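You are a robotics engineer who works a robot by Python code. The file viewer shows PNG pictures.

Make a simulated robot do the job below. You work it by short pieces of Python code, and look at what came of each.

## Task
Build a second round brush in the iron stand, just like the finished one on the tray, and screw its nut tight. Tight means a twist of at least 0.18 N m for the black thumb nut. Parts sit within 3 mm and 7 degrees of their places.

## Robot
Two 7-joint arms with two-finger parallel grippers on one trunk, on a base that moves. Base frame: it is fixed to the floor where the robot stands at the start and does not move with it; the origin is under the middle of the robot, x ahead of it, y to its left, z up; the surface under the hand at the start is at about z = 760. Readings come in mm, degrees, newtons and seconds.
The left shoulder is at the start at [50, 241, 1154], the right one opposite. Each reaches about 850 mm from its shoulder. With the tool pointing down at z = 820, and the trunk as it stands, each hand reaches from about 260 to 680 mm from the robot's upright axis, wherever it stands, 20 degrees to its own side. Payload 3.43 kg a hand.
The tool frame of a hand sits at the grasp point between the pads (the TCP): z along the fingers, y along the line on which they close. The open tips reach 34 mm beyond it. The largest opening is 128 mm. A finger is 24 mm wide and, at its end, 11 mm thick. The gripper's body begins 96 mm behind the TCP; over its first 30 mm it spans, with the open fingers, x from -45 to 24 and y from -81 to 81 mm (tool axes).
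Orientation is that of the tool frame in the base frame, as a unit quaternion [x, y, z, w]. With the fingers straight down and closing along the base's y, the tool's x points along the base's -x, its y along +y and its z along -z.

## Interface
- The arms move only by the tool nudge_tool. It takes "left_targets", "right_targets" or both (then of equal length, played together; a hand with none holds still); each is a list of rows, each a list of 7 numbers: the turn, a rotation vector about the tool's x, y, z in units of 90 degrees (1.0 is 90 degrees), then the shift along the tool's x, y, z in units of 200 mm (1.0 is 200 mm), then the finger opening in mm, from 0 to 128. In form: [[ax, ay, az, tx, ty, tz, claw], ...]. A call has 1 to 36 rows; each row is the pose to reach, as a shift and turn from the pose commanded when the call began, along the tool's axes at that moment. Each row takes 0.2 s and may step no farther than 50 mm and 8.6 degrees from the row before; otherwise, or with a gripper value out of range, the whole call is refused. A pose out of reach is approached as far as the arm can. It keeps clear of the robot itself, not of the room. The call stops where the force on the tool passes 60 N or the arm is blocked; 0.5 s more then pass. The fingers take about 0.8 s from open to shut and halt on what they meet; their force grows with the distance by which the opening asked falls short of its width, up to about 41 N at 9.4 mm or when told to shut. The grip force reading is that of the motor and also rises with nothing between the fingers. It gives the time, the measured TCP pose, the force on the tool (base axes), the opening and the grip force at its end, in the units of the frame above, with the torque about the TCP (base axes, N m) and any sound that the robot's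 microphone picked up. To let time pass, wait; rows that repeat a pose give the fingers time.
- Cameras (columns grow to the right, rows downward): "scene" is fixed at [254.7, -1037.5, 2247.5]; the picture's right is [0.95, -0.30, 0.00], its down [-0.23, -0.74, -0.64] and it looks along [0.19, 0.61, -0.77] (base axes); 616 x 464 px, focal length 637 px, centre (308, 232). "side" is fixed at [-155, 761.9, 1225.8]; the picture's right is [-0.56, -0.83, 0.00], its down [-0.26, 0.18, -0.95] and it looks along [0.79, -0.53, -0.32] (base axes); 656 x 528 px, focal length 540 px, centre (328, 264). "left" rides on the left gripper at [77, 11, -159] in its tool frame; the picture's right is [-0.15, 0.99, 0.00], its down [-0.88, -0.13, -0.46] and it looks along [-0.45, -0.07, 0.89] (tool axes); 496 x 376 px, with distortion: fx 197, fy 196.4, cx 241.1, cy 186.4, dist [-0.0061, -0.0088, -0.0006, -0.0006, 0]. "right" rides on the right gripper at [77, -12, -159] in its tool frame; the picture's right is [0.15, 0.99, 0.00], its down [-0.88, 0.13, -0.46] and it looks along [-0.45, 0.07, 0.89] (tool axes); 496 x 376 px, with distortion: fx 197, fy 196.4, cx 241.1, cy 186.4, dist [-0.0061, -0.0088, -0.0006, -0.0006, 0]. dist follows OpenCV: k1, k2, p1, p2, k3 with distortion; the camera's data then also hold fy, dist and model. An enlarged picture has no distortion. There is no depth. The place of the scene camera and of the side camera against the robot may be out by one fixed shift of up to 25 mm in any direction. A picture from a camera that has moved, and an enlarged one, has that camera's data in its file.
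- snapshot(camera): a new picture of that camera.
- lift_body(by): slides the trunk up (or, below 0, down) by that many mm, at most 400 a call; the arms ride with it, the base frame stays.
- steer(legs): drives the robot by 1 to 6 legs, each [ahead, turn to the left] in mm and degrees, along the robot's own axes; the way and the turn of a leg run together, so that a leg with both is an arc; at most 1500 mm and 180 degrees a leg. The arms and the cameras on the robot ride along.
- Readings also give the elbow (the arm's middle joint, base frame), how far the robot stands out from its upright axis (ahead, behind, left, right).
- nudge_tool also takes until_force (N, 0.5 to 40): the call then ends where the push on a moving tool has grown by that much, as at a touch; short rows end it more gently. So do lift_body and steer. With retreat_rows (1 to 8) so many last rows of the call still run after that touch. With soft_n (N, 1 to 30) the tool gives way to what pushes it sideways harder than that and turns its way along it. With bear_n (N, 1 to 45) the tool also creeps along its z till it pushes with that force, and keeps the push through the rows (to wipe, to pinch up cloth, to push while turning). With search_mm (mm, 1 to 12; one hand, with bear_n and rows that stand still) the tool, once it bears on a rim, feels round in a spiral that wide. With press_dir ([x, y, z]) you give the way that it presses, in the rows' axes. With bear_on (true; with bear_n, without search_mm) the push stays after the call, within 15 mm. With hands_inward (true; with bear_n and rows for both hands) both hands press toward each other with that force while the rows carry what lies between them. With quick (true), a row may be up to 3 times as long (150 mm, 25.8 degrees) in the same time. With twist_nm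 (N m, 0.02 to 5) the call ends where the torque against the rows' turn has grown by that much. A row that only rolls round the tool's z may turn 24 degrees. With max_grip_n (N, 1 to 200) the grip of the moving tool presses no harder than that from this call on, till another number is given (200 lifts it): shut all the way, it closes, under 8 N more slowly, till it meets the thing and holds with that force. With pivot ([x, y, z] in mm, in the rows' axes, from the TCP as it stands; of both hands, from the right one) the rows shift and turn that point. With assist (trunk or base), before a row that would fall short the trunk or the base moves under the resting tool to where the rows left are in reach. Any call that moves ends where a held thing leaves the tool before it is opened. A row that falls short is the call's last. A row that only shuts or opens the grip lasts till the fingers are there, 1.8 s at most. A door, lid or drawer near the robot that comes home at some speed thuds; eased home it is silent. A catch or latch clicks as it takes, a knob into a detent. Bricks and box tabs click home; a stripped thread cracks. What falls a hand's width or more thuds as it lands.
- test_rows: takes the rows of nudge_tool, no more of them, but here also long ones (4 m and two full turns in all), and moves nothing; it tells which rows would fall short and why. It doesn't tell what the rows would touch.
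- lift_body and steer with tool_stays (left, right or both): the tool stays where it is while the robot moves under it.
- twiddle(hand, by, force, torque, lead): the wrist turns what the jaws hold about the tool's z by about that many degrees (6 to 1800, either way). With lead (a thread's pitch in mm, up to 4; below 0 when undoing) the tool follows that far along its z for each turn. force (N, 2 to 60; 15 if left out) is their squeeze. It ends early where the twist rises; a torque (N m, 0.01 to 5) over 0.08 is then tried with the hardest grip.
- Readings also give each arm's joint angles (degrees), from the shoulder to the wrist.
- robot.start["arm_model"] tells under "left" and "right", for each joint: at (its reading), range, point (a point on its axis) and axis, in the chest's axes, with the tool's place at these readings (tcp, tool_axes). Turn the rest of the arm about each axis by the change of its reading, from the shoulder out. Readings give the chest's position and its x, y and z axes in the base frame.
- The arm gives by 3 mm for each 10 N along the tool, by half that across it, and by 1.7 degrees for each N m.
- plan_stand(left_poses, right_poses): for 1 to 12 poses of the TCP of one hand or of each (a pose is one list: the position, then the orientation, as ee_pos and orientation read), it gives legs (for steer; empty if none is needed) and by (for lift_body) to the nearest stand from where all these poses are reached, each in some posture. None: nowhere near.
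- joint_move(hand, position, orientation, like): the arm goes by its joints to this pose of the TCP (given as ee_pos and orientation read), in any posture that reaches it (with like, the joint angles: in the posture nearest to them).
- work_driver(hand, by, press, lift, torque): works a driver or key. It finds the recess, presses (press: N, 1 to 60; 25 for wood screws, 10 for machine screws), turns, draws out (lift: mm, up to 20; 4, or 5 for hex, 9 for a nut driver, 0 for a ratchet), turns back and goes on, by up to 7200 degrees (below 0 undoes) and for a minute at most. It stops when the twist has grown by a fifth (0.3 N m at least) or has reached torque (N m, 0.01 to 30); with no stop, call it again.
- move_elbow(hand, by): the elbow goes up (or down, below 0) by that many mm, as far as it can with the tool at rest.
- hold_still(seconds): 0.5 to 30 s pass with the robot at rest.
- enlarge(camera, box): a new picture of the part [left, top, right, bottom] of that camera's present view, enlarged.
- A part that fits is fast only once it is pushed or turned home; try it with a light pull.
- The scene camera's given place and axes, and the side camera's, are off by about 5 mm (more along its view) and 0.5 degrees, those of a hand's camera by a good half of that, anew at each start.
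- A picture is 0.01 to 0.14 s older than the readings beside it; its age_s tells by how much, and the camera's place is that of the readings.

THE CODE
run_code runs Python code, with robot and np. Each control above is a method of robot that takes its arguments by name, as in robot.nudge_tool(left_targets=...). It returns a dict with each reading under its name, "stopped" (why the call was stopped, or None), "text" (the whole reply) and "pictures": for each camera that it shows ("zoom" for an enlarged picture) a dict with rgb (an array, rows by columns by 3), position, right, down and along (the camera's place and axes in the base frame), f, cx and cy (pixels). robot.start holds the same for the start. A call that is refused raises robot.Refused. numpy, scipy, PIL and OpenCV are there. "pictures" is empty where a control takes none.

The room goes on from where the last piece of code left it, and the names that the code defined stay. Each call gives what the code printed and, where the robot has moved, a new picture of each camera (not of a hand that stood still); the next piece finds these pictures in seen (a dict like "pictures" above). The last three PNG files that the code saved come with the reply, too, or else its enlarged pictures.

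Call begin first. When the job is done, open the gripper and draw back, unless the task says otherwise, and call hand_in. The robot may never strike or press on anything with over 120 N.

Request:
begin()

```text
The code runs in /workdir/runs/start0.
t: 0.0
left_ee_pos: [417.5, 308.1, 1011.1]
left_orientation: [0.0, 1.0, 0.0, -0.001]
left_force: [-0.2, -0.1, 0.7]
left_ft_torque: [0.05, -0.02, 0.02]
left_width: 127.9
left_grip_force: 0.0
left_joint angles: [-37.6, 125.8, 40.7, 109.5, 115.5, -78.7, 40.1]
left_elbow: [179.2, 485.5, 1298.0]
right_ee_pos: [362.9, -89.5, 1075.7]
right_orientation: [0.001, 1.0, 0.0, 0.0]
right_force: [-0.8, 0.0, 0.2]
right_ft_torque: [-0.02, -0.02, 0.0]
right_width: 128.1
right_grip_force: 0.0
right_joint angles: [101.4, 28.4, -72.2, 110.3, -71.7, 107.7, -93.6]
right_elbow: [325.1, -371.8, 1214.5]
trunk travel left (down, up): [-325.0, 76.0]
robot x, y, heading: [-1.4, -0.7, 0.1]
stands out: [465.0, 280.0, 559.0, 436.0]
chest position: [0.3, -0.3, 1153.0]
chest axes: [[1.0, 0.0, 0.0], [0.0, 1.0, 0.0], [0.0, 0.0, 1.0]]
at 0 s; pictures: scene, right, left, side
```

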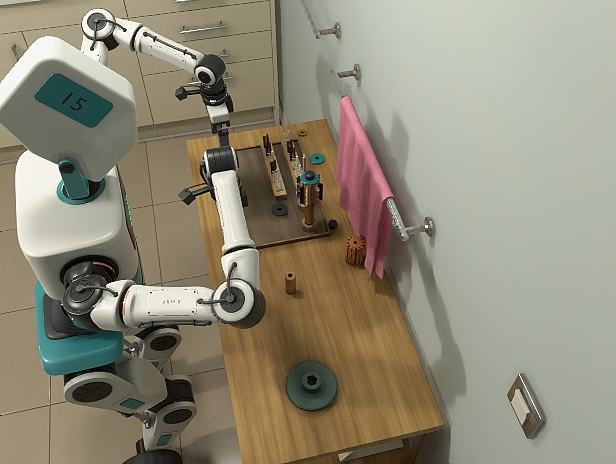

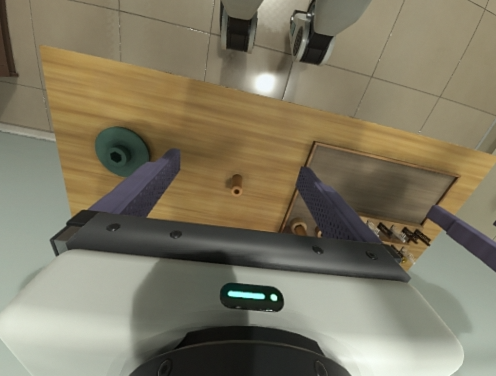

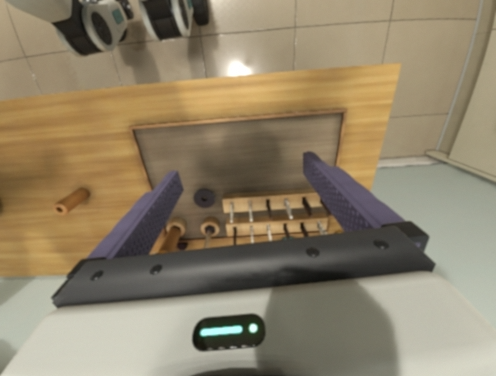

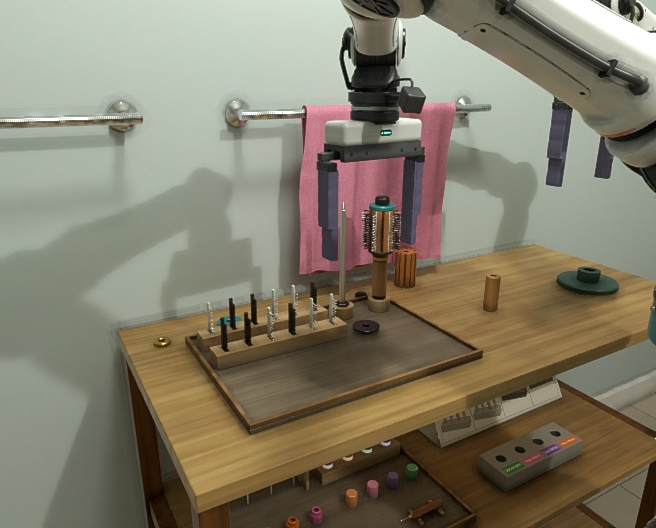

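```python
from PIL import Image
import cv2, json
def save(p,name):
    Image.fromarray(p['rgb']).save(name)
def zoom(cam,box,name=None):
    r=robot.enlarge(camera=cam,box=box)
    p=r['pictures']['zoom']
    if name: save(p,name)
    return p
z1=zoom('side',[320,180,440,340],'a.png')
z2=zoom('side',[140,270,360,390],'b.png')
z3=zoom('scene',[245,115,385,285],'c.png')
print(z1['rgb'].shape, {k:v for k,v in z1.items() if k!='rgb'})
print(robot.start.keys()); print(robot.start['arm_model'])
```

```text
(528, 656, 3) {'position': array([-155. ,  761.9, 1225.8]), 'right': array([-0.5593, -0.8289,  0.    ]), 'down': array([-0.2642,  0.1783, -0.9478]), 'along': array([ 0.7857, -0.5302, -0.3187]), 'f': 1782.5, 'cx': 156.4, 'cy': 277.2, 'age_s': 0.112}
dict_keys(['stopped', 'text', 't', 'left_ee_pos', 'left_orientation', 'left_force', 'left_ft_torque', 'left_width', 'left_grip_force', 'left_joint angles', 'left_elbow', 'right_ee_pos', 'right_orientation', 'right_force', 'right_ft_torque', 'right_width', 'right_grip_force', 'right_joint angles', 'right_elbow', 'trunk travel left (down, up)', 'robot x, y, heading', 'stands out', 'chest position', 'chest axes', 'pictures', 'arm_model'])
{'left': {'at': [-37.6, 125.85, 40.72, 109.53, 115.5, -78.67, 40.14], 'range': [[-66.0, 170.0], [-23.0, 147.0], [-147.0, 147.0], [2.0, 144.0], [-164.0, 164.0], [-115.0, 115.0], [-172.0, 172.0]], 'point': [[50.0, 176.8, 0.0], [50.0, 241.2, 0.0], [83.2, 316.5, 43.2], [179.2, 484.8, 143.0], [264.2, 436.9, 132.6], [417.3, 308.2, 92.6], [417.3, 308.2, 37.6]], 'axis': [[0.0, -1.0, 0.0], [0.7923, 0.0, -0.6102], [-0.3573, -0.8106, -0.464], [0.142, 0.4439, -0.8848], [-0.7505, 0.6311, 0.1961], [-0.6436, -0.7653, -0.0006], [-0.0007, -0.0002, 1.0]], 'slides': [False, False, False, False, False, False, False],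 'tcp': [417.5, 308.3, -143.4], 'tool_axes': [[-1.0, -0.0013, -0.0007], [-0.0013, 1.0, 0.0002], [0.0007, 0.0002, -1.0]]}, 'right': {'at': [101.41, 28.41, -72.24, 110.33, -71.75, 107.65, -93.57], 'range': [[-66.0, 170.0], [-23.0, 147.0], [-147.0, 147.0], [2.0, 144.0], [-164.0, 164.0], [-115.0, 115.0], [-172.0, 172.0]], 'point': [[50.0, -176.7, 0.0], [50.0, -241.1, 0.0], [130.2, -285.4, 16.2], [324.9, -371.9, 61.7], [349.6, -283.7, 96.8], [361.9, -89.8, 158.9], [361.9, -89.7, 103.9]], 'axis': [[0.0, -1.0, 0.0], [0.1978, 0.0, -0.9802], [0.8622, -0.4758, 0.174], [-0.3306, -0.2682, 0.9048], [0.0604, 0.9508, 0.3039], [-0.998, 0.0634, 0.0003], [-0.0002, 0.0007, -1.0]], 'slides': [False, False, False, False, False, False, False], 'tcp': [361.9, -89.6, -77.1], 'tool_axes': [[-1.0, 0.0011, 0.0002], [0.0011, 1.0, 0.0007], [-0.0002, 0.0007, -1.0]]}}
at 0 s; pictures: a.png, b.png, c.png
```

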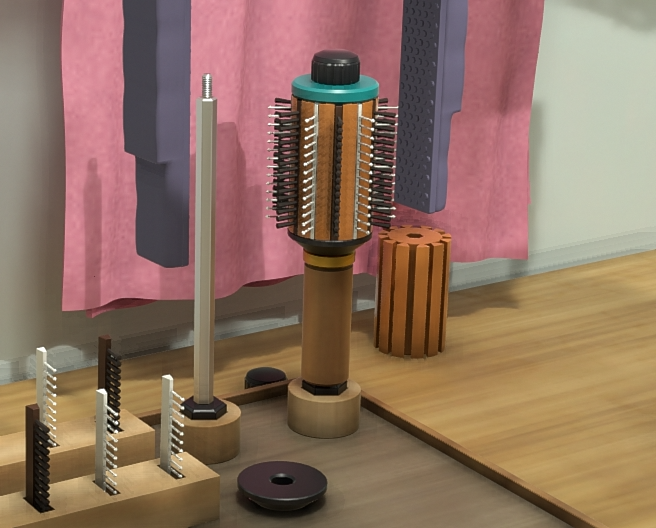

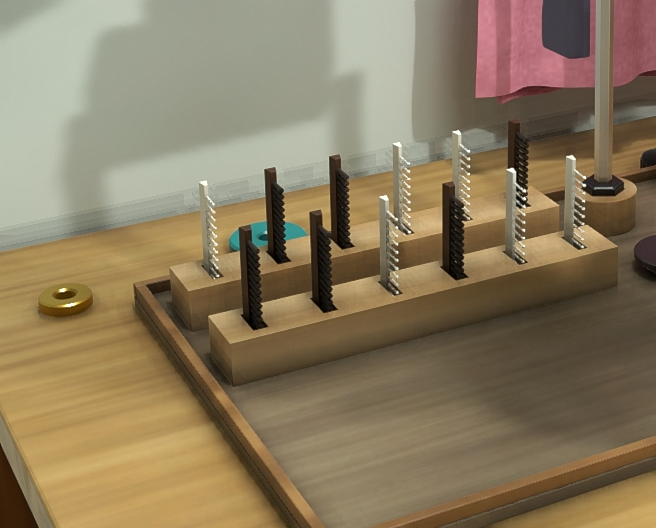

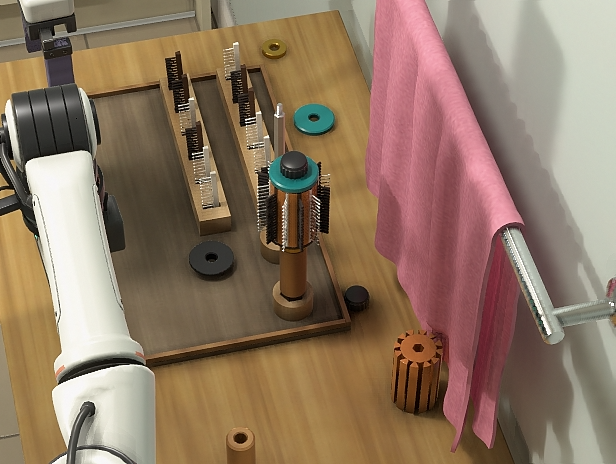

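```python
z1=zoom('side',[340,185,430,265],'a.png')
z2=zoom('side',[330,245,430,340],'b.png')
z3=zoom('scene',[265,345,360,420],'c.png')
```

```text
at 0 s; pictures: a.png, b.png, c.png
```

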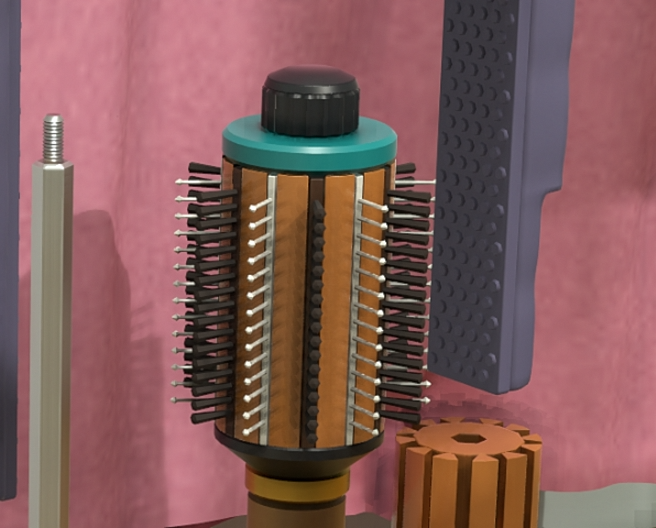

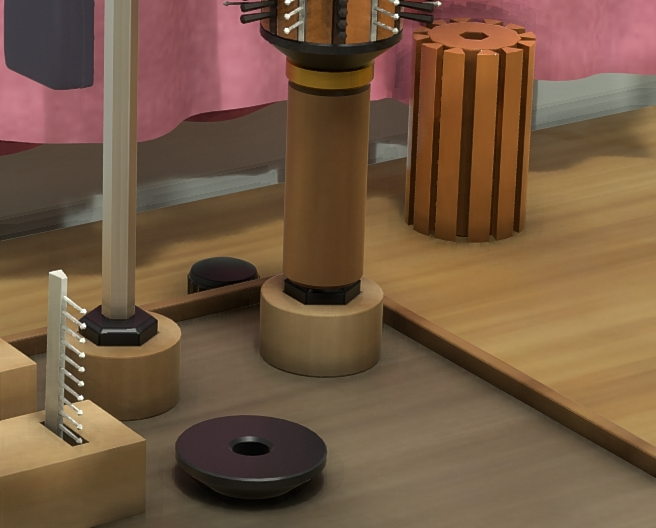

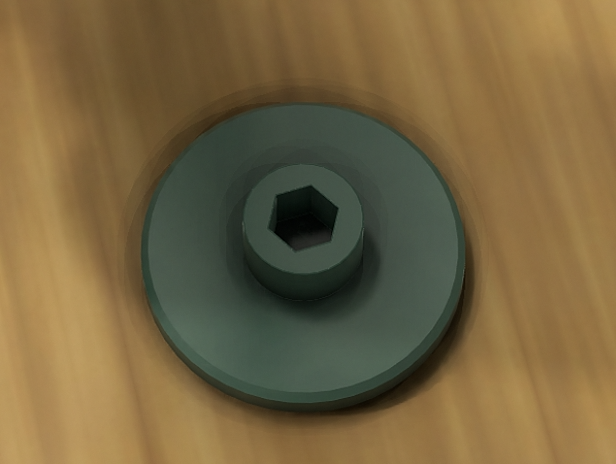

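```python
z1=zoom('scene',[280,160,380,240],'a.png')
z2=zoom('scene',[275,220,375,300],'b.png')
z3=zoom('scene',[245,120,345,200],'c.png')
```

```text
at 0 s; pictures: a.png, b.png, c.png
```

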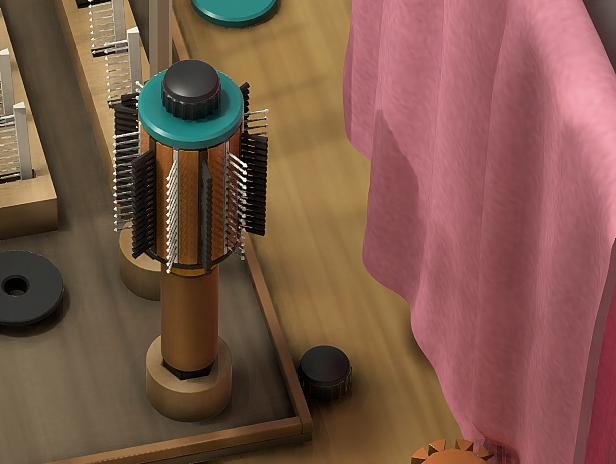

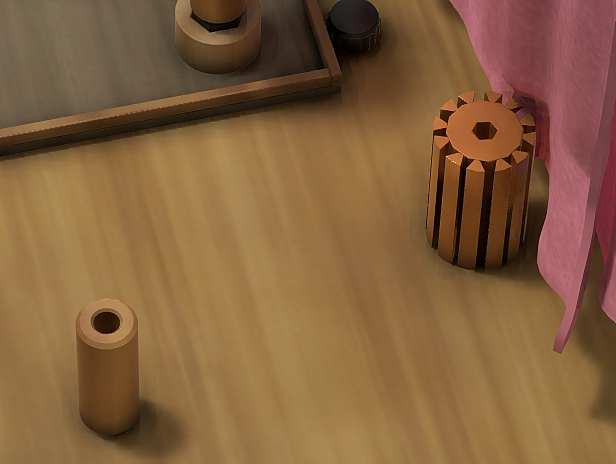

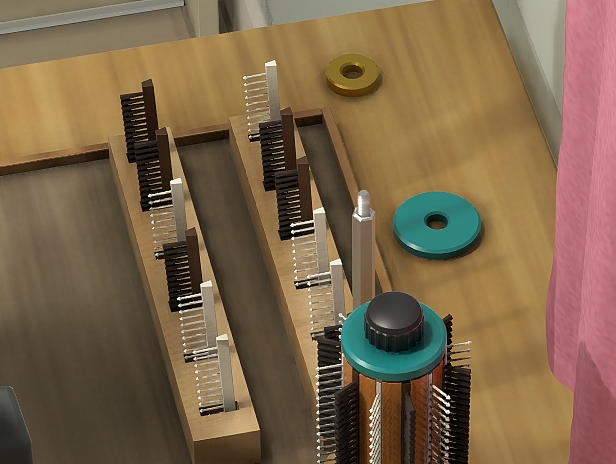

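```python
from scipy.spatial.transform import Rotation as Rot
np.set_printoptions(precision=2,suppress=True,linewidth=150)
def camK(p): return np.array([[p['f'],0,p['cx']],[0,p.get('fy',p['f']),p['cy']],[0,0,1.]])
def camR(p): return np.array([p['right'],p['down'],p['along']],float)
def ray(p,uv):
    if p.get('dist') is not None:
        x,y=cv2.undistortPoints(np.array([[uv]],float),camK(p),np.array(p['dist'],float))[0,0]
    else:
        x,y=(uv[0]-p['cx'])/p['f'],(uv[1]-p['cy'])/p.get('fy',p['f'])
    d=camR(p).T@np.array([x,y,1.]); return np.array(p['position'],float),d/np.linalg.norm(d)
def onz(p,uv,z):
    o,d=ray(p,uv); return o+d*(z-o[2])/d[2]
def proj(p,X):
    X=np.atleast_2d(np.array(X,float)); c=(X-p['position'])@camR(p).T
    if p.get('dist') is not None:
        return cv2.projectPoints(c,np.zeros(3),np.zeros(3),camK(p),np.array(p['dist'],float))[0][:,0]
    return np.c_[c[:,0]/c[:,2]*p['f']+p['cx'],c[:,1]/c[:,2]*p.get('fy',p['f'])+p['cy']]
def tri(obs):
    A=np.zeros((3,3));b=np.zeros(3);rs=[ray(p,uv) for p,uv in obs]
    for o,d in rs:
        M=np.eye(3)-np.outer(d,d);A+=M;b+=M@o
    X=np.linalg.solve(A,b)
    return X,[round(float(np.linalg.norm(np.cross(X-o,d))),2) for o,d in rs]
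P0=robot.start['pictures']; sc=P0['scene']; sd=P0['side']
for n,a,b in [('stand top',(312,380),(589,270)),('handle top',(290.5,275.5),(493,276)),('barrel top',(355.5,242),(405,250)),('nut',(332.5,222),(361,293)),('model top',(311,174),(382,197)),('rod top',(304,153),(343.5,202)),('cup',(280,209),(367,325)),('ring',(302.5,132),(162,341)),('cap',(317.5,158),(229,320))]:
    print(n,*tri([(sc,a),(sd,b)]))
print({k:v for k,v in P0['left'].items() if k!='rgb'})
print(onz(P0['right'],(117,155),785),onz(P0['right'],(236,190),830))
```

```text
stand top [ 473.6  -369.49  825.42] [3.89, 3.89]
handle top [506.78 -79.95 859.74] [3.56, 3.56]
barrel top [711.02 -30.27 869.33] [1.03, 1.03]
nut [692.53 108.1  803.6 ] [2.86, 2.86]
model top [ 626.71  113.03 1021.44] [2.3, 2.3]
rod top [ 633.55  197.53 1020.59] [2.1, 2.1]
cup [555.91 200.25 807.15] [4.53, 4.53]
ring [728.67 524.08 793.42] [3.74, 3.74]
cap [738.67 389.77 794.74] [1.93, 1.93]
{'position': array([ 340.7,  319.5, 1169.8]), 'right': array([0.14, 0.99, 0.  ]), 'down': array([ 0.88, -0.13,  0.46]), 'along': array([ 0.45, -0.06, -0.89]), 'f': 197.0, 'cx': 241.1, 'cy': 186.4, 'fy': 196.4, 'dist': array([-0.01, -0.01, -0.  , -0.  ,  0.  ]), 'model': 'radial', 'age_s': 0.084}
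[ 472.3  -370.75  785.  ] [500.78 -79.92 830.  ]
at 0 s; pictures: none, as the robot has not moved
```

```python
S=dict(robot.start)
def upd(r):
    global S
    for k,v in r.items():
        if k!='pictures': S[k]=v
    return r
def pose(h): return np.array(S[h+'_ee_pos'],float), Rot.from_quat(S[h+'_orientation'])
def Rdown(yaw=0,pitch=0):
    # yaw: turn about base z from the standard down pose; pitch>0: fingers lean ahead (away from camera side)
    return Rot.from_euler('z',yaw,degrees=True)*Rot.from_euler('y',-pitch,degrees=True)*Rot.from_quat([0,1,0,0])
def yawof(R):
    m=R.as_matrix(); return np.degrees(np.arctan2(-m[0,1],m[1,1]))
W={'left':128.,'right':128.}
def mkrows(h,way,step=30,ang=7,w=None,start=None):
    p0,R0=pose(h) if start is None else start
    rows=[];pa,Ra=p0,R0
    for wp in way:
        pb=np.array(wp[0],float);Rb=wp[1] if len(wp)>1 and wp[1] is not None else Ra
        rv=(Ra.inv()*Rb).as_rotvec()
        n=max(1,int(np.ceil(max(np.linalg.norm(pb-pa)/step,np.degrees(np.linalg.norm(rv))/ang))))
        for i in range(1,n+1):
            s=i/n;p=pa+(pb-pa)*s;R=Ra*Rot.from_rotvec(rv*s)
            rows.append(list((R0.inv()*R).as_rotvec()/(np.pi/2))+list(R0.inv().apply(p-p0)/200)+[W[h] if w is None else w])
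        pa,Ra=pb,Rb
    return [[float(x) for x in r] for r in rows]
def st(h):
    p,R=pose(h);m=R.as_matrix()
    print(h,'t%.0f'%S['t'],p,'yaw %.1f'%yawof(R),'z',np.round(m[:,2],3).tolist(),'w',S[h+'_width'],'g',S[h+'_grip_force'],'F',S[h+'_force'],'T',S[h+'_ft_torque'],'stop',S['stopped'])
def nudge(h,rows,**kw):
    r=upd(robot.nudge_tool(**{h+'_targets':rows},**kw)); W[h]=rows[-1][6]; return r
def test(h,way,**kw):
    rows=mkrows(h,way,step=1e4,ang=170)
    return robot.test_rows(**{h+'_targets':rows})['text']
r=robot.test_rows(left_targets=mkrows('left',[([520,380,920],Rdown())]))
print(r)
def drawpts(p,pts,name,col=(255,0,0),img=None):
    im=p['rgb'].copy() if img is None else img
    for u,v in proj(p,pts):
        cv2.drawMarker(im,(int(round(u)),int(round(v))),col,cv2.MARKER_CROSS,8,1)
    Image.fromarray(im).save(name);return im
def tips(h):
    p,R=pose(h);w=S[h+'_width']/2
    return np.array([p+R.apply([x,s*(w+d),34]) for x in(-12,12) for s in(-1,1) for d in(0,11)])
z=zoom('side',[300,170,450,290]);drawpts(z,tips('left'),'a.png')
z=zoom('side',[520,110,640,210]);drawpts(z,tips('right'),'b.png')
z=zoom('left',[140,110,340,260]);drawpts(z,tips('left'),'c.png')
```

```text
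{'stopped': None, 'text': 'every row is in reach', 'every row is in reach': '', 'pictures': {}}
at 0 s; pictures: scene, side, a.png, b.png, c.png
```

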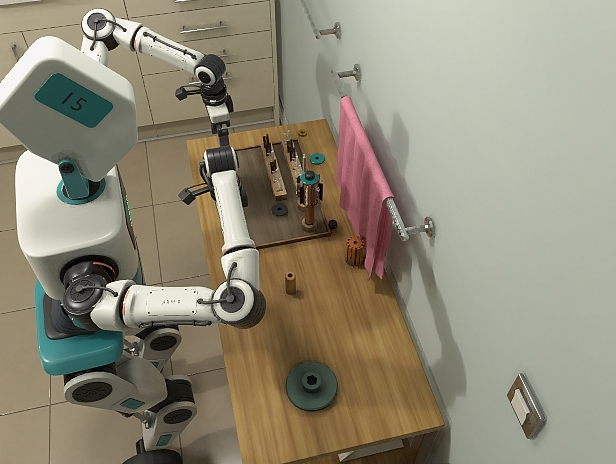

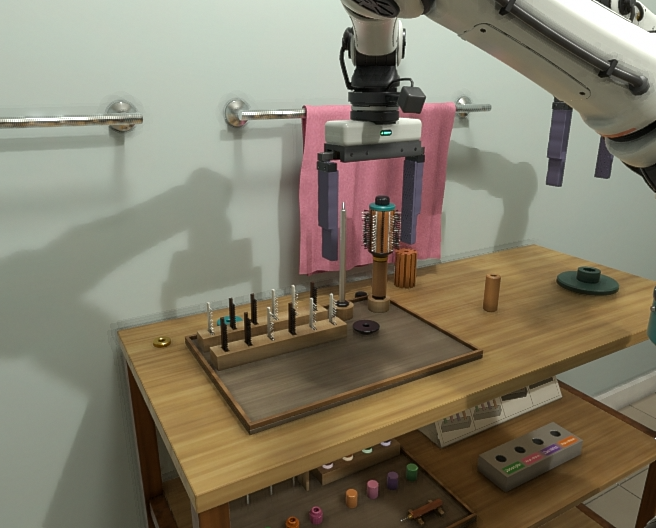

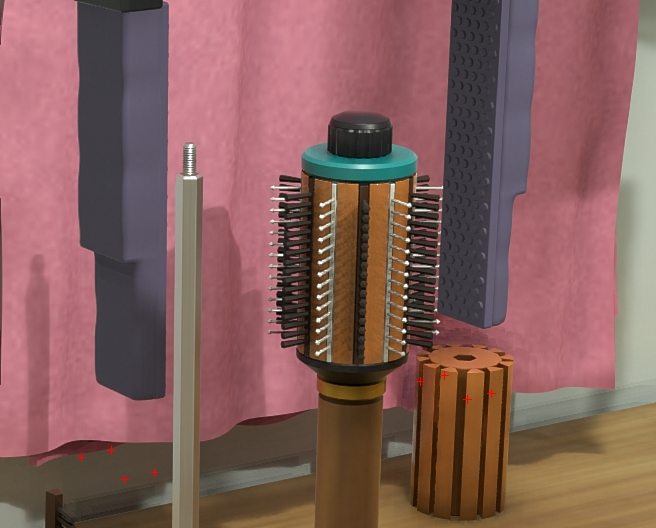

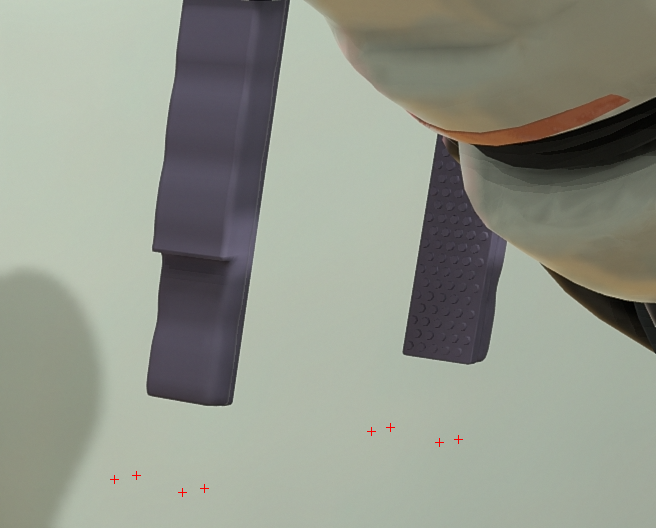

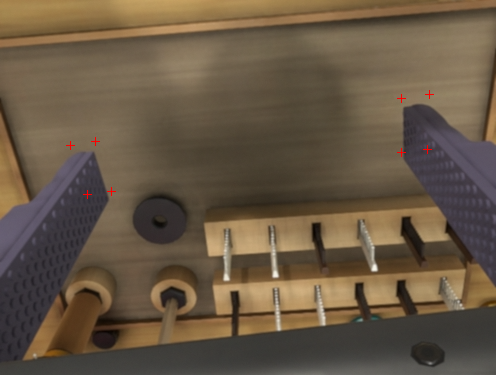

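```python
L=P0['left'];Rr=P0['right']
print('table near edge',onz(L,(200,82),760),onz(L,(400,64),760),onz(Rr,(41,46),760),onz(Rr,(280,101),760))
for n,a,b in [('corner near-left',(187,141),(196,497)),('corner far-left',(325,119.5),(118,329)),('corner far-right',(446,425),(536,244)),
  ('towel top left',(346,96),(306,105)),('towel top right',(391,198),(455,103)),('rail mount L',(356,72),(237,113)),('rail mount R',(430,227),(463,107)),('rail end R',(405,238),(490,108)),('rail mount 2',(337,31),(122,116)),('towel bottom left',(340,206),(300,273))]:
    print(n,*tri([(sc,a),(sd,b)]))
print('cup',onz(L,(204.5,198),775))
print(robot.plan_stand(right_poses=[[473,-370,1050,0,1,0,0],[650,480,870,0,1,0,0],[580,250,870,0,1,0,0]]))
z=zoom('scene',[60,280,300,464],'a.png')
z=zoom('right',[150,0,400,130],'b.png')
z=zoom('side',[100,330,656,528],'c.png')
```

```text
table near edge [323.2  246.34 760.  ] [344.78 608.37 760.  ] [ 266.64 -513.39  760.  ] [301.03  -9.9  760.  ]
corner near-left [346.17 610.23 781.33] [5.56, 5.56]
corner far-left [826.97 573.15 788.01] [0.32, 0.32]
corner far-right [ 745.85 -559.59  789.26] [4.77, 4.77]
towel top left [ 751.17  202.01 1186.65] [1.86, 1.86]
towel top right [ 724.9  -168.52 1184.71] [3.48, 3.48]
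rail mount L [ 820.86  311.62 1171.2 ] [0.5, 0.5]
rail mount R [ 782.29 -260.44 1170.4 ] [1.0, 1.0]
rail end R [ 715.28 -275.13 1171.38] [3.03, 3.03]
rail mount 2 [ 837.47  517.82 1170.37] [0.88, 0.88]
towel bottom left [758.6  186.54 819.39] [33.82, 33.82]
cup [558.31 202.47 775.  ]
{'stopped': None, 'text': 'legs: [[0.0, -90.0], [-75.0, 0.0], [0.0, 180.0]]\nby: 0.0', 'legs': [[0.0, -90.0], [-75.0, 0.0], [0.0, 180.0]], 'by': 0.0, 'pictures': {}}
at 0 s; pictures: scene, side, a.png, b.png, c.png
```

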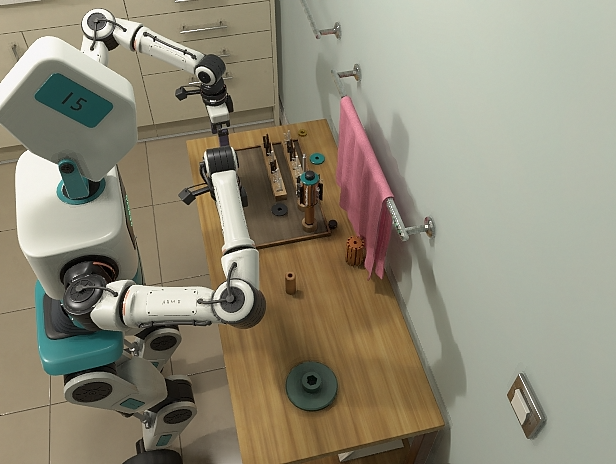

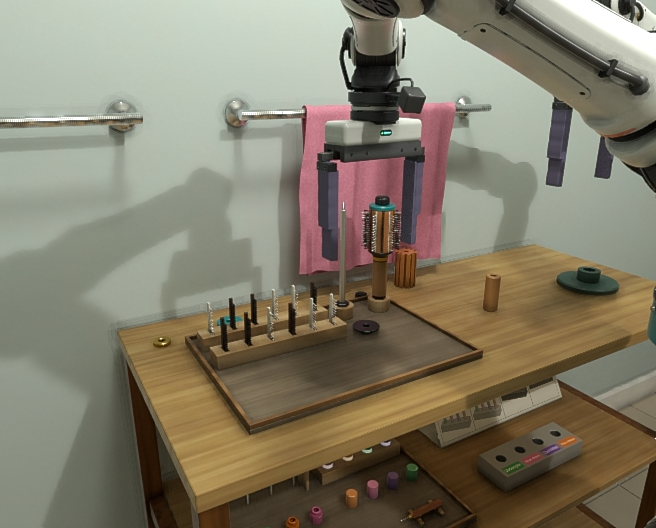

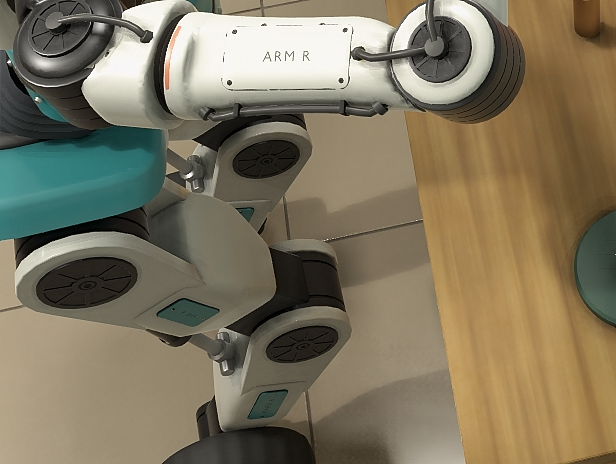

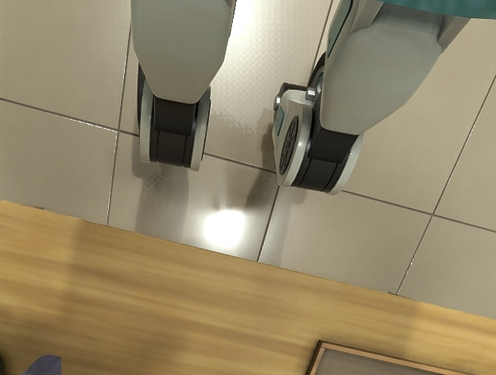

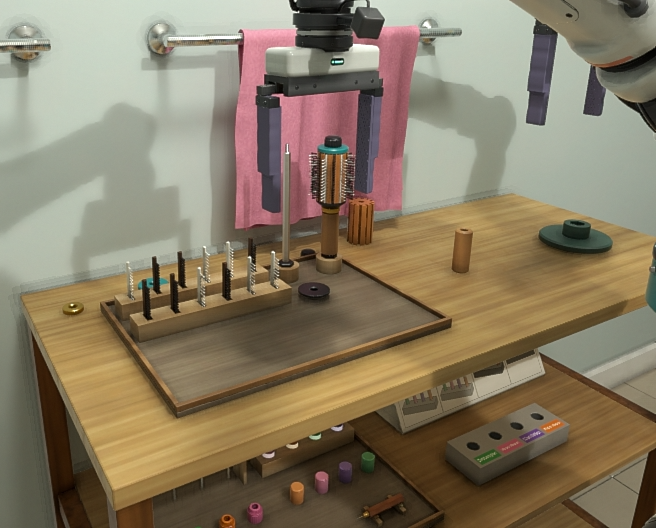

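```python
def go(h,way,step=30,ang=7,w=None,hold=0,**kw):
    if not isinstance(way,list): way=[way]
    rows=mkrows(h,way,step,ang,w)
    if len(rows)+hold<=36: return nudge(h,rows+[rows[-1]]*hold,**kw)
    # split: run the first 30 rows, then the rest relative to the pose commanded then
    while rows:
        part,rows=rows[:30],rows[30:]
        r=nudge(h,part,**kw)
        if r['stopped']: return r
        l=part[-1];Rl=Rot.from_rotvec(np.array(l[:3])*np.pi/2);tl=np.array(l[3:6])
        rows=[[float(x) for x in list((Rl.inv()*Rot.from_rotvec(np.array(q[:3])*np.pi/2)).as_rotvec()/(np.pi/2))+list(Rl.inv().apply(np.array(q[3:6])-tl))+[q[6]]] for q in rows]
    return r
r=go('right',[([440,-300,1000],Rdown()),([473,-370,880],Rdown())])
print(r['text'])
z=zoom('right',[190,110,290,186],'a.png')
print({k:v for k,v in z.items() if k!='rgb'})
```

```text
t: 3.1
left_ee_pos: [417.4, 308.1, 1011.1]
left_orientation: [0.0, 1.0, 0.0, 0.0]
left_force: [-0.5, 0.4, -0.6]
left_ft_torque: [0.0, 0.01, 0.01]
left_width: 127.9
left_grip_force: 0.0
left_joint angles: [-37.8, 125.8, 40.6, 109.6, 115.3, -78.4, 40.2]
left_elbow: [174.9, 485.3, 1297.1]
right_ee_pos: [474.2, -371.6, 882.2]
right_orientation: [0.0, 1.0, 0.001, -0.001]
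right_force: [0.4, -0.8, 0.0]
right_ft_torque: [-0.01, -0.01, -0.04]
right_width: 128.1
right_grip_force: 0.1
right_joint angles: [83.6, 63.2, -88.3, 94.0, -93.0, 86.2, -149.1]
right_elbow: [207.3, -509.5, 1137.2]
right joints allow a turn about the tool's z of: [320.0, -20.0]
trunk travel left (down, up): [-325.0, 76.0]
robot x, y, heading: [-1.4, -0.7, 0.1]
stands out: [520.0, 280.0, 559.0, 570.0]
chest position: [0.7, -0.5, 1155.8]
chest axes: [[1.0, 0.0, 0.0001], [0.0, 1.0, -0.0001], [-0.0001, 0.0001, 1.0]]
{'position': array([ 396.6, -383.2, 1040.2]), 'right': array([-0.15,  0.99,  0.  ]), 'down': array([0.88, 0.13, 0.46]), 'along': array([ 0.45,  0.07, -0.89]), 'f': 967.7, 'cx': 253.1, 'cy': 377.0, 'age_s': 0.089}
at 3 s; pictures: scene, right, side, a.png
```

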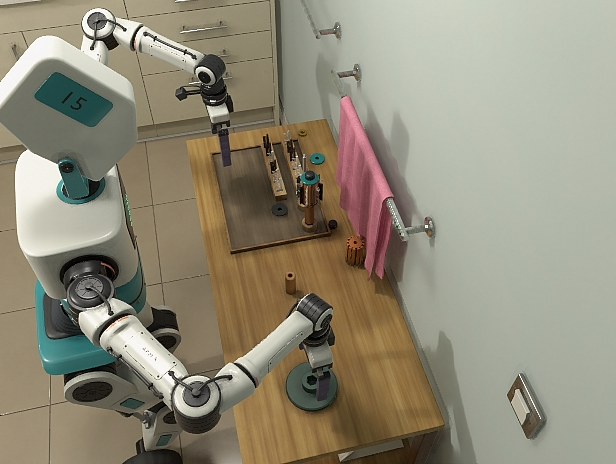

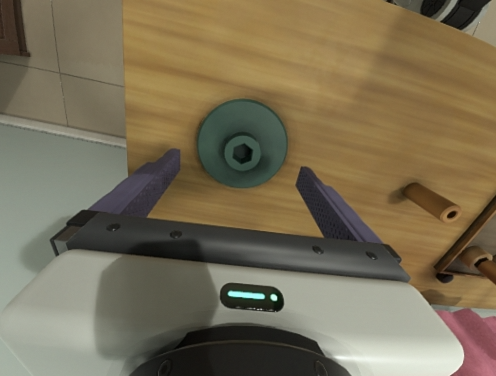

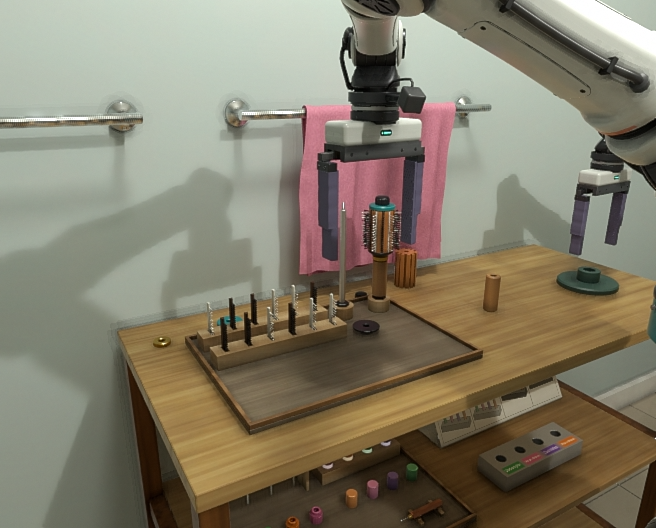

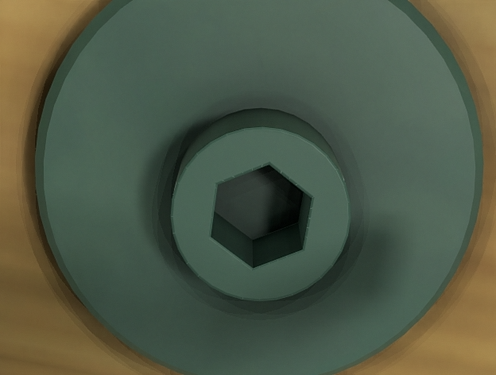

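```python
import pickle
def campose(h):
    # nominal camera from the latest tool reading
    r=robot.snapshot(camera=h); return r['pictures'][h]
def look(cam,X,wid=100,name=None,full=None):
    p=campose(cam) if full is None else full
    u,v=proj(p,X)[0];H,Wd=p['rgb'].shape[:2];hh=wid*H/Wd
    l=min(max(u-wid/2,0),Wd-wid);t=min(max(v-hh/2,0),H-hh)
    z=zoom(cam,[int(round(l)),int(round(t)),int(round(l+wid)),int(round(t+hh))],name)
    if cam in('left','right'): z['tcp'],z['R']=pose(cam);z['q']=list(S[cam+'_joint angles']);z['hand']=cam
    z['chest']=list(S['chest position']);z['base']=list(S['robot x, y, heading'])
    return z
def sheet(ims,name,cols=3,scale=1.0):
    ims=[(i['rgb'] if isinstance(i,dict) else i) for i in ims]
    H=max(i.shape[0] for i in ims);Wd=max(i.shape[1] for i in ims);rows=(len(ims)+cols-1)//cols
    out=np.zeros((rows*H,min(cols,len(ims))*Wd,3),np.uint8)
    for k,i in enumerate(ims): out[k//cols*H:k//cols*H+i.shape[0],k%cols*Wd:k%cols*Wd+i.shape[1]]=i
    if scale!=1: out=cv2.resize(out,None,fx=scale,fy=scale,interpolation=cv2.INTER_AREA if scale<1 else cv2.INTER_CUBIC)
    Image.fromarray(out).save(name)
ST=np.array([473,-370,800.])
CAL=[]
def calview(p,R):
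    r=go('right',[(p,R)],ang=8)
    z=look('right',ST,120,full=r['pictures']['right']);z['cmd']=(np.array(p),R);CAL.append(z)
    pp,RR=pose('right')
    print('err',pp-p,np.degrees((R.inv()*RR).as_rotvec()),'cam in tool',RR.inv().apply(z['position']-pp),S['right_joint angles'],S['stopped'])
for yaw in(0,-60,-120,-180,-240,-300):
    calview([473,-370,860],Rdown(yaw))
sheet(CAL,'a.png')
print(r['text'])
```

```text
Traceback (most recent call last):
  File "code8", line 29, in <module>
    calview([473,-370,860],Rdown(yaw))
    ~~~~~~~^^^^^^^^^^^^^^^^^^^^^^^^^^^
  File "code8", line 25, in calview
    z=look('right',ST,120,full=r['pictures']['right']);z['cmd']=(np.array(p),R);CAL.append(z)
                               ~~~~~~~~~~~~~^^^^^^^^^
KeyError: 'right'
at 4 s; pictures: scene, right, side
```

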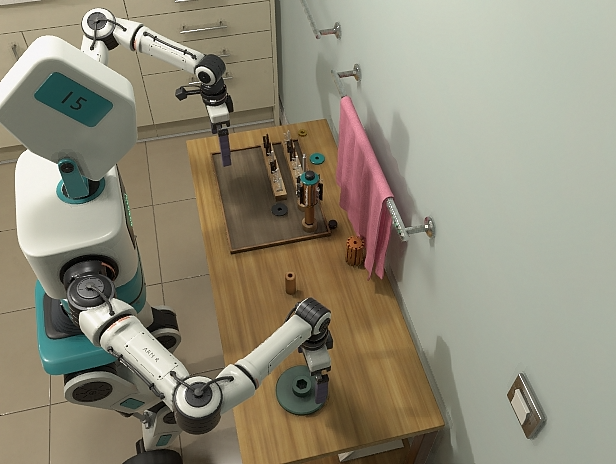

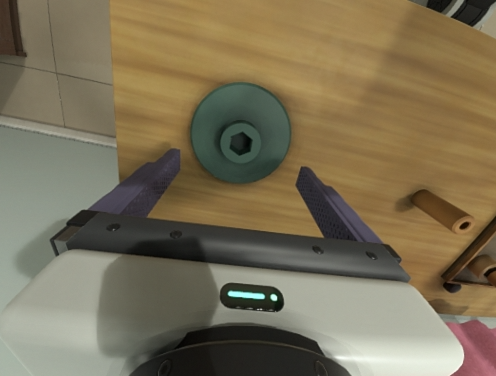

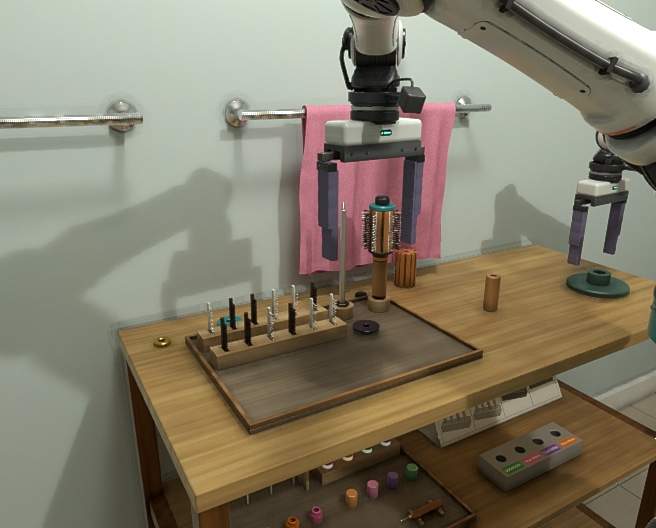

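```python
print(S['text'])
a=zoom('scene',[265,345,360,420]);b=zoom('side',[550,220,650,300])
c=look('right',ST,120)
r=upd(robot.hold_still(seconds=5));st('right')
a2=zoom('scene',[265,345,360,420]);b2=zoom('side',[550,220,650,300])
c2=look('right',ST,120)
sheet([a,b,c,a2,b2,c2],'a.png',scale=0.7)
```

```text
t: 3.8
left_ee_pos: [417.4, 308.0, 1011.2]
left_orientation: [0.0, 1.0, 0.0, -0.001]
left_force: [0.1, 0.3, 0.5]
left_ft_torque: [0.04, -0.03, -0.01]
left_width: 127.9
left_grip_force: 0.0
left_joint angles: [-37.8, 125.8, 40.6, 109.6, 115.3, -78.4, 40.2]
left_elbow: [174.9, 485.3, 1297.1]
right_ee_pos: [472.1, -369.4, 860.1]
right_orientation: [0.001, 1.0, 0.0, -0.001]
right_force: [-0.4, 0.6, -0.4]
right_ft_torque: [0.05, -0.01, -0.01]
right_width: 128.1
right_grip_force: 0.2
right_joint angles: [81.3, 62.8, -89.1, 94.2, -94.4, 83.5, -148.4]
right_elbow: [207.9, -508.5, 1132.2]
right joints allow a turn about the tool's z of: [320.0, -20.0]
trunk travel left (down, up): [-325.0, 76.0]
robot x, y, heading: [-1.4, -0.7, 0.1]
stands out: [519.0, 280.0, 559.0, 569.0]
chest position: [0.7, -0.6, 1155.7]
chest axes: [[1.0, 0.0, 0.0001], [0.0, 1.0, 0.0], [-0.0001, 0.0, 1.0]]
right t9 [ 472.3 -368.9  860.1] yaw -0.1 z [0.0, 0.0, -1.0] w 128.1 g 0.1 F [0.0, 0.5, -0.1] T [-0.01, 0.0, 0.0] stop None
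at 9 s; pictures: scene, side, a.png
```

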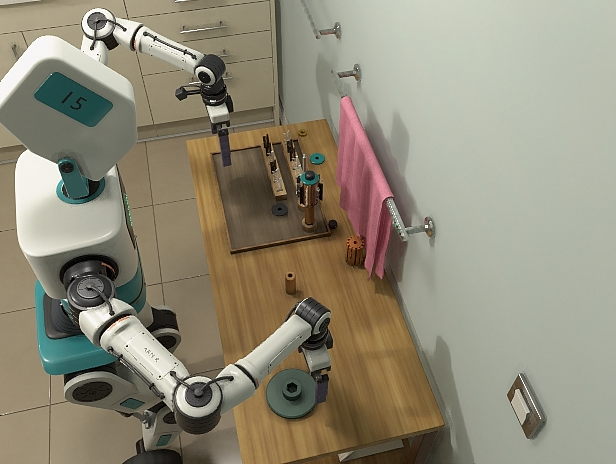

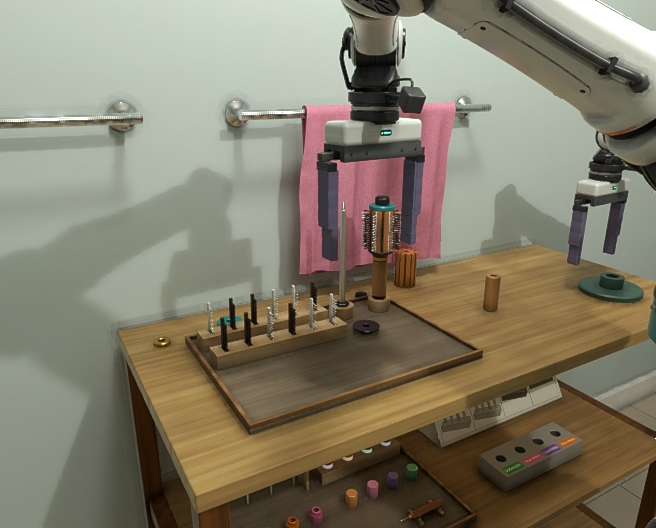

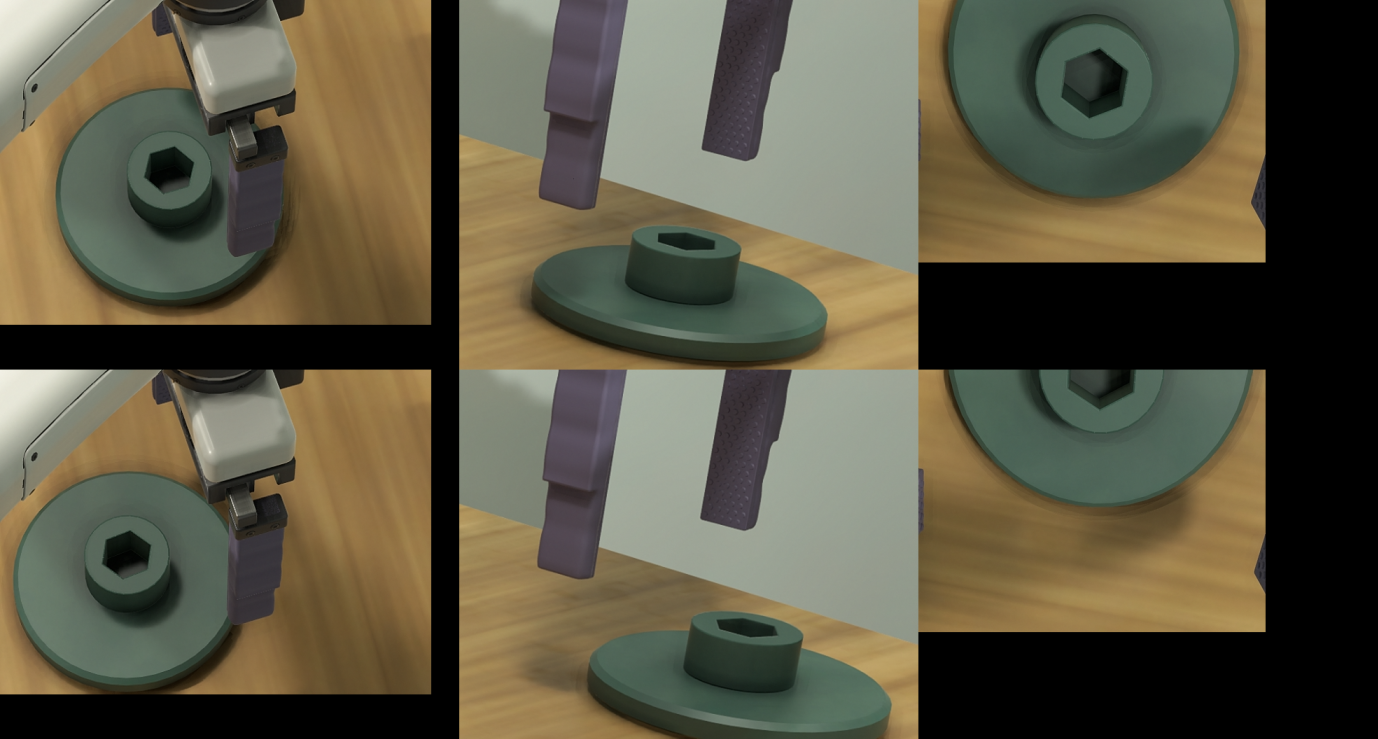

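```python
ims=[]
for i in range(3):
    ims.append(zoom('scene',[245,350,340,425]))
    r=upd(robot.hold_still(seconds=0.7));print(r['t'],[ (k,r[k]) for k in r if 'sound' in k or 'hear' in k])
ims.append(zoom('scene',[245,350,340,425]))
sheet(ims,'a.png',cols=2,scale=0.7)
g=[cv2.cvtColor(i['rgb'],cv2.COLOR_RGB2GRAY).astype(np.float32)[150:420,100:400] for i in ims]
print([cv2.phaseCorrelate(g[0],x)[0] for x in g[1:]])
print(r['text'])
```

```text
9.6 []
10.3 []
11.0 []
[(-0.006705805521448838, 0.01911605436035302), (0.011282816296869669, 0.007981700129420233), (0.00904978021034708, 0.011603214249134908)]
t: 11.0
left_ee_pos: [417.5, 308.1, 1011.1]
left_orientation: [0.0, 1.0, 0.0, -0.001]
left_force: [0.3, 1.3, -0.4]
left_mean force: [0.01, 0.05, -0.3]
left_ft_torque: [0.02, -0.01, -0.03]
left_width: 127.9
left_grip_force: 0.1
left_joint angles: [-37.8, 125.8, 40.6, 109.6, 115.3, -78.4, 40.2]
left_elbow: [174.9, 485.3, 1297.1]
right_ee_pos: [472.3, -368.9, 860.1]
right_orientation: [0.001, 1.0, 0.0, 0.0]
right_force: [-0.2, 0.8, 0.6]
right_mean force: [0.12, -0.1, 0.2]
right_ft_torque: [0.02, -0.02, -0.02]
right_width: 128.1
right_grip_force: 0.0
right_joint angles: [81.3, 62.8, -89.1, 94.2, -94.4, 83.5, -148.3]
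right_elbow: [207.9, -508.5, 1132.2]
trunk travel left (down, up): [-325.0, 76.0]
robot x, y, heading: [-1.4, -0.7, 0.1]
stands out: [519.0, 280.0, 559.0, 569.0]
chest position: [0.8, -0.6, 1155.7]
chest axes: [[1.0, 0.0, 0.0], [0.0, 1.0, 0.0], [0.0, 0.0, 1.0]]
at 11 s; pictures: scene, side, a.png
```

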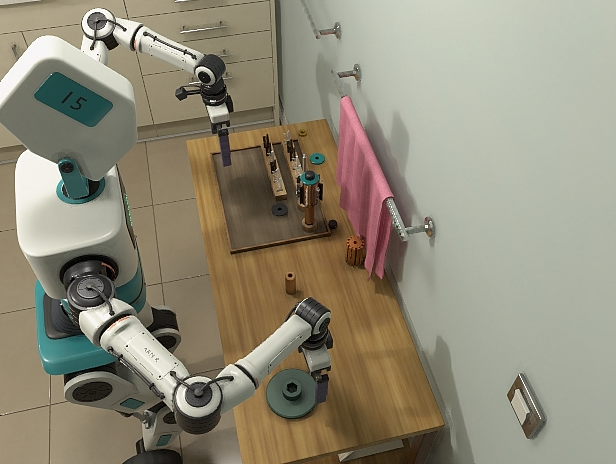

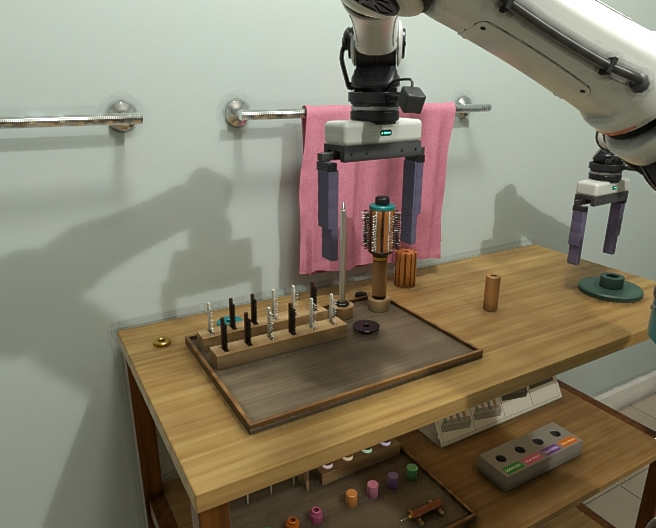

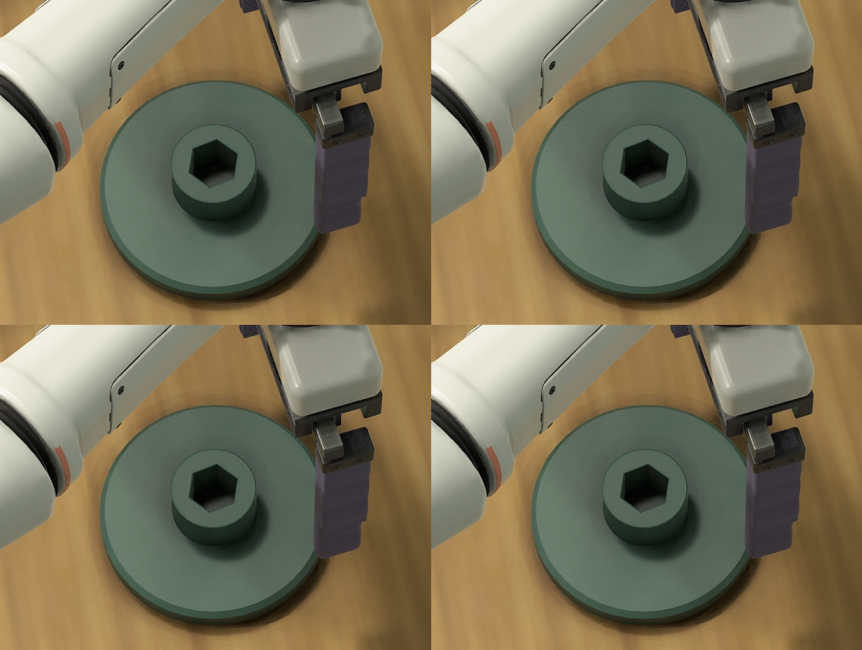

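```python
p=campose('right')
ST=onz(p,proj(p,[[425,-368,795]])[0],795)
print(tri([(sc,(292,389)),(sd,(612,275.5))]))
ST=np.array([425,-366,795.])
CAL=[]
def calview(p,R,X=None,wid=130):
    r=go('right',[(p,R)],ang=8)
    z=look('right',ST if X is None else X,wid);z['cmd']=(np.array(p),R);CAL.append(z)
    pp,RR=pose('right')
    print('err',pp-p,np.degrees((R.inv()*RR).as_rotvec()),'cam in tool',RR.inv().apply(z['position']-pp),S['right_joint angles'],S['stopped'])
for yaw in(0,-60,-120,-180,-240,-300):
    calview([425,-366,860],Rdown(yaw))
sheet(CAL,'a.png')
```

```text
(array([ 422.23, -376.3 ,  825.24]), [2.13, 2.13])
err [ 0.3 -1.3 -2.7] [ 0.   -0.34  0.11] cam in tool [  78.33  -10.96 -158.87] [79.8, 70.2, -89.1, 105.9, -95.8, 82.5, -143.9] None
err [-2.3  1.1  0.4] [ 0.31  0.08 -0.16] cam in tool [  77.68  -12.55 -159.12] [77.6, 69.9, -85.7, 106.2, -96.0, 84.5, -83.7] None
err [0.  0.8 1.1] [ 0.02 -0.26 -0.1 ] cam in tool [  75.47  -10.17 -161.24] [76.3, 69.6, -84.4, 105.7, -96.6, 84.5, -24.0] None
err [ 0.   0.2 -0.2] [0.23 0.23 0.34] cam in tool [  78.46  -12.2  -158.54] [73.3, 69.8, -81.2, 105.7, -97.3, 84.6, 36.1] None
err [ 0.8 -0.9  1.4] [-0.26  0.02 -0.25] cam in tool [  76.05  -10.52 -158.63] [75.1, 69.7, -82.6, 105.6, -96.7, 85.2, 95.5] None
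err [-0.2 -1.2 -1.4] [ 0.16 -0.04 -0.1 ] cam in tool [  76.66   -9.74 -158.83] [72.3, 69.8, -80.3, 105.8, -97.8, 84.9, 155.7] None
at 22 s; pictures: scene, right, side, a.png
```

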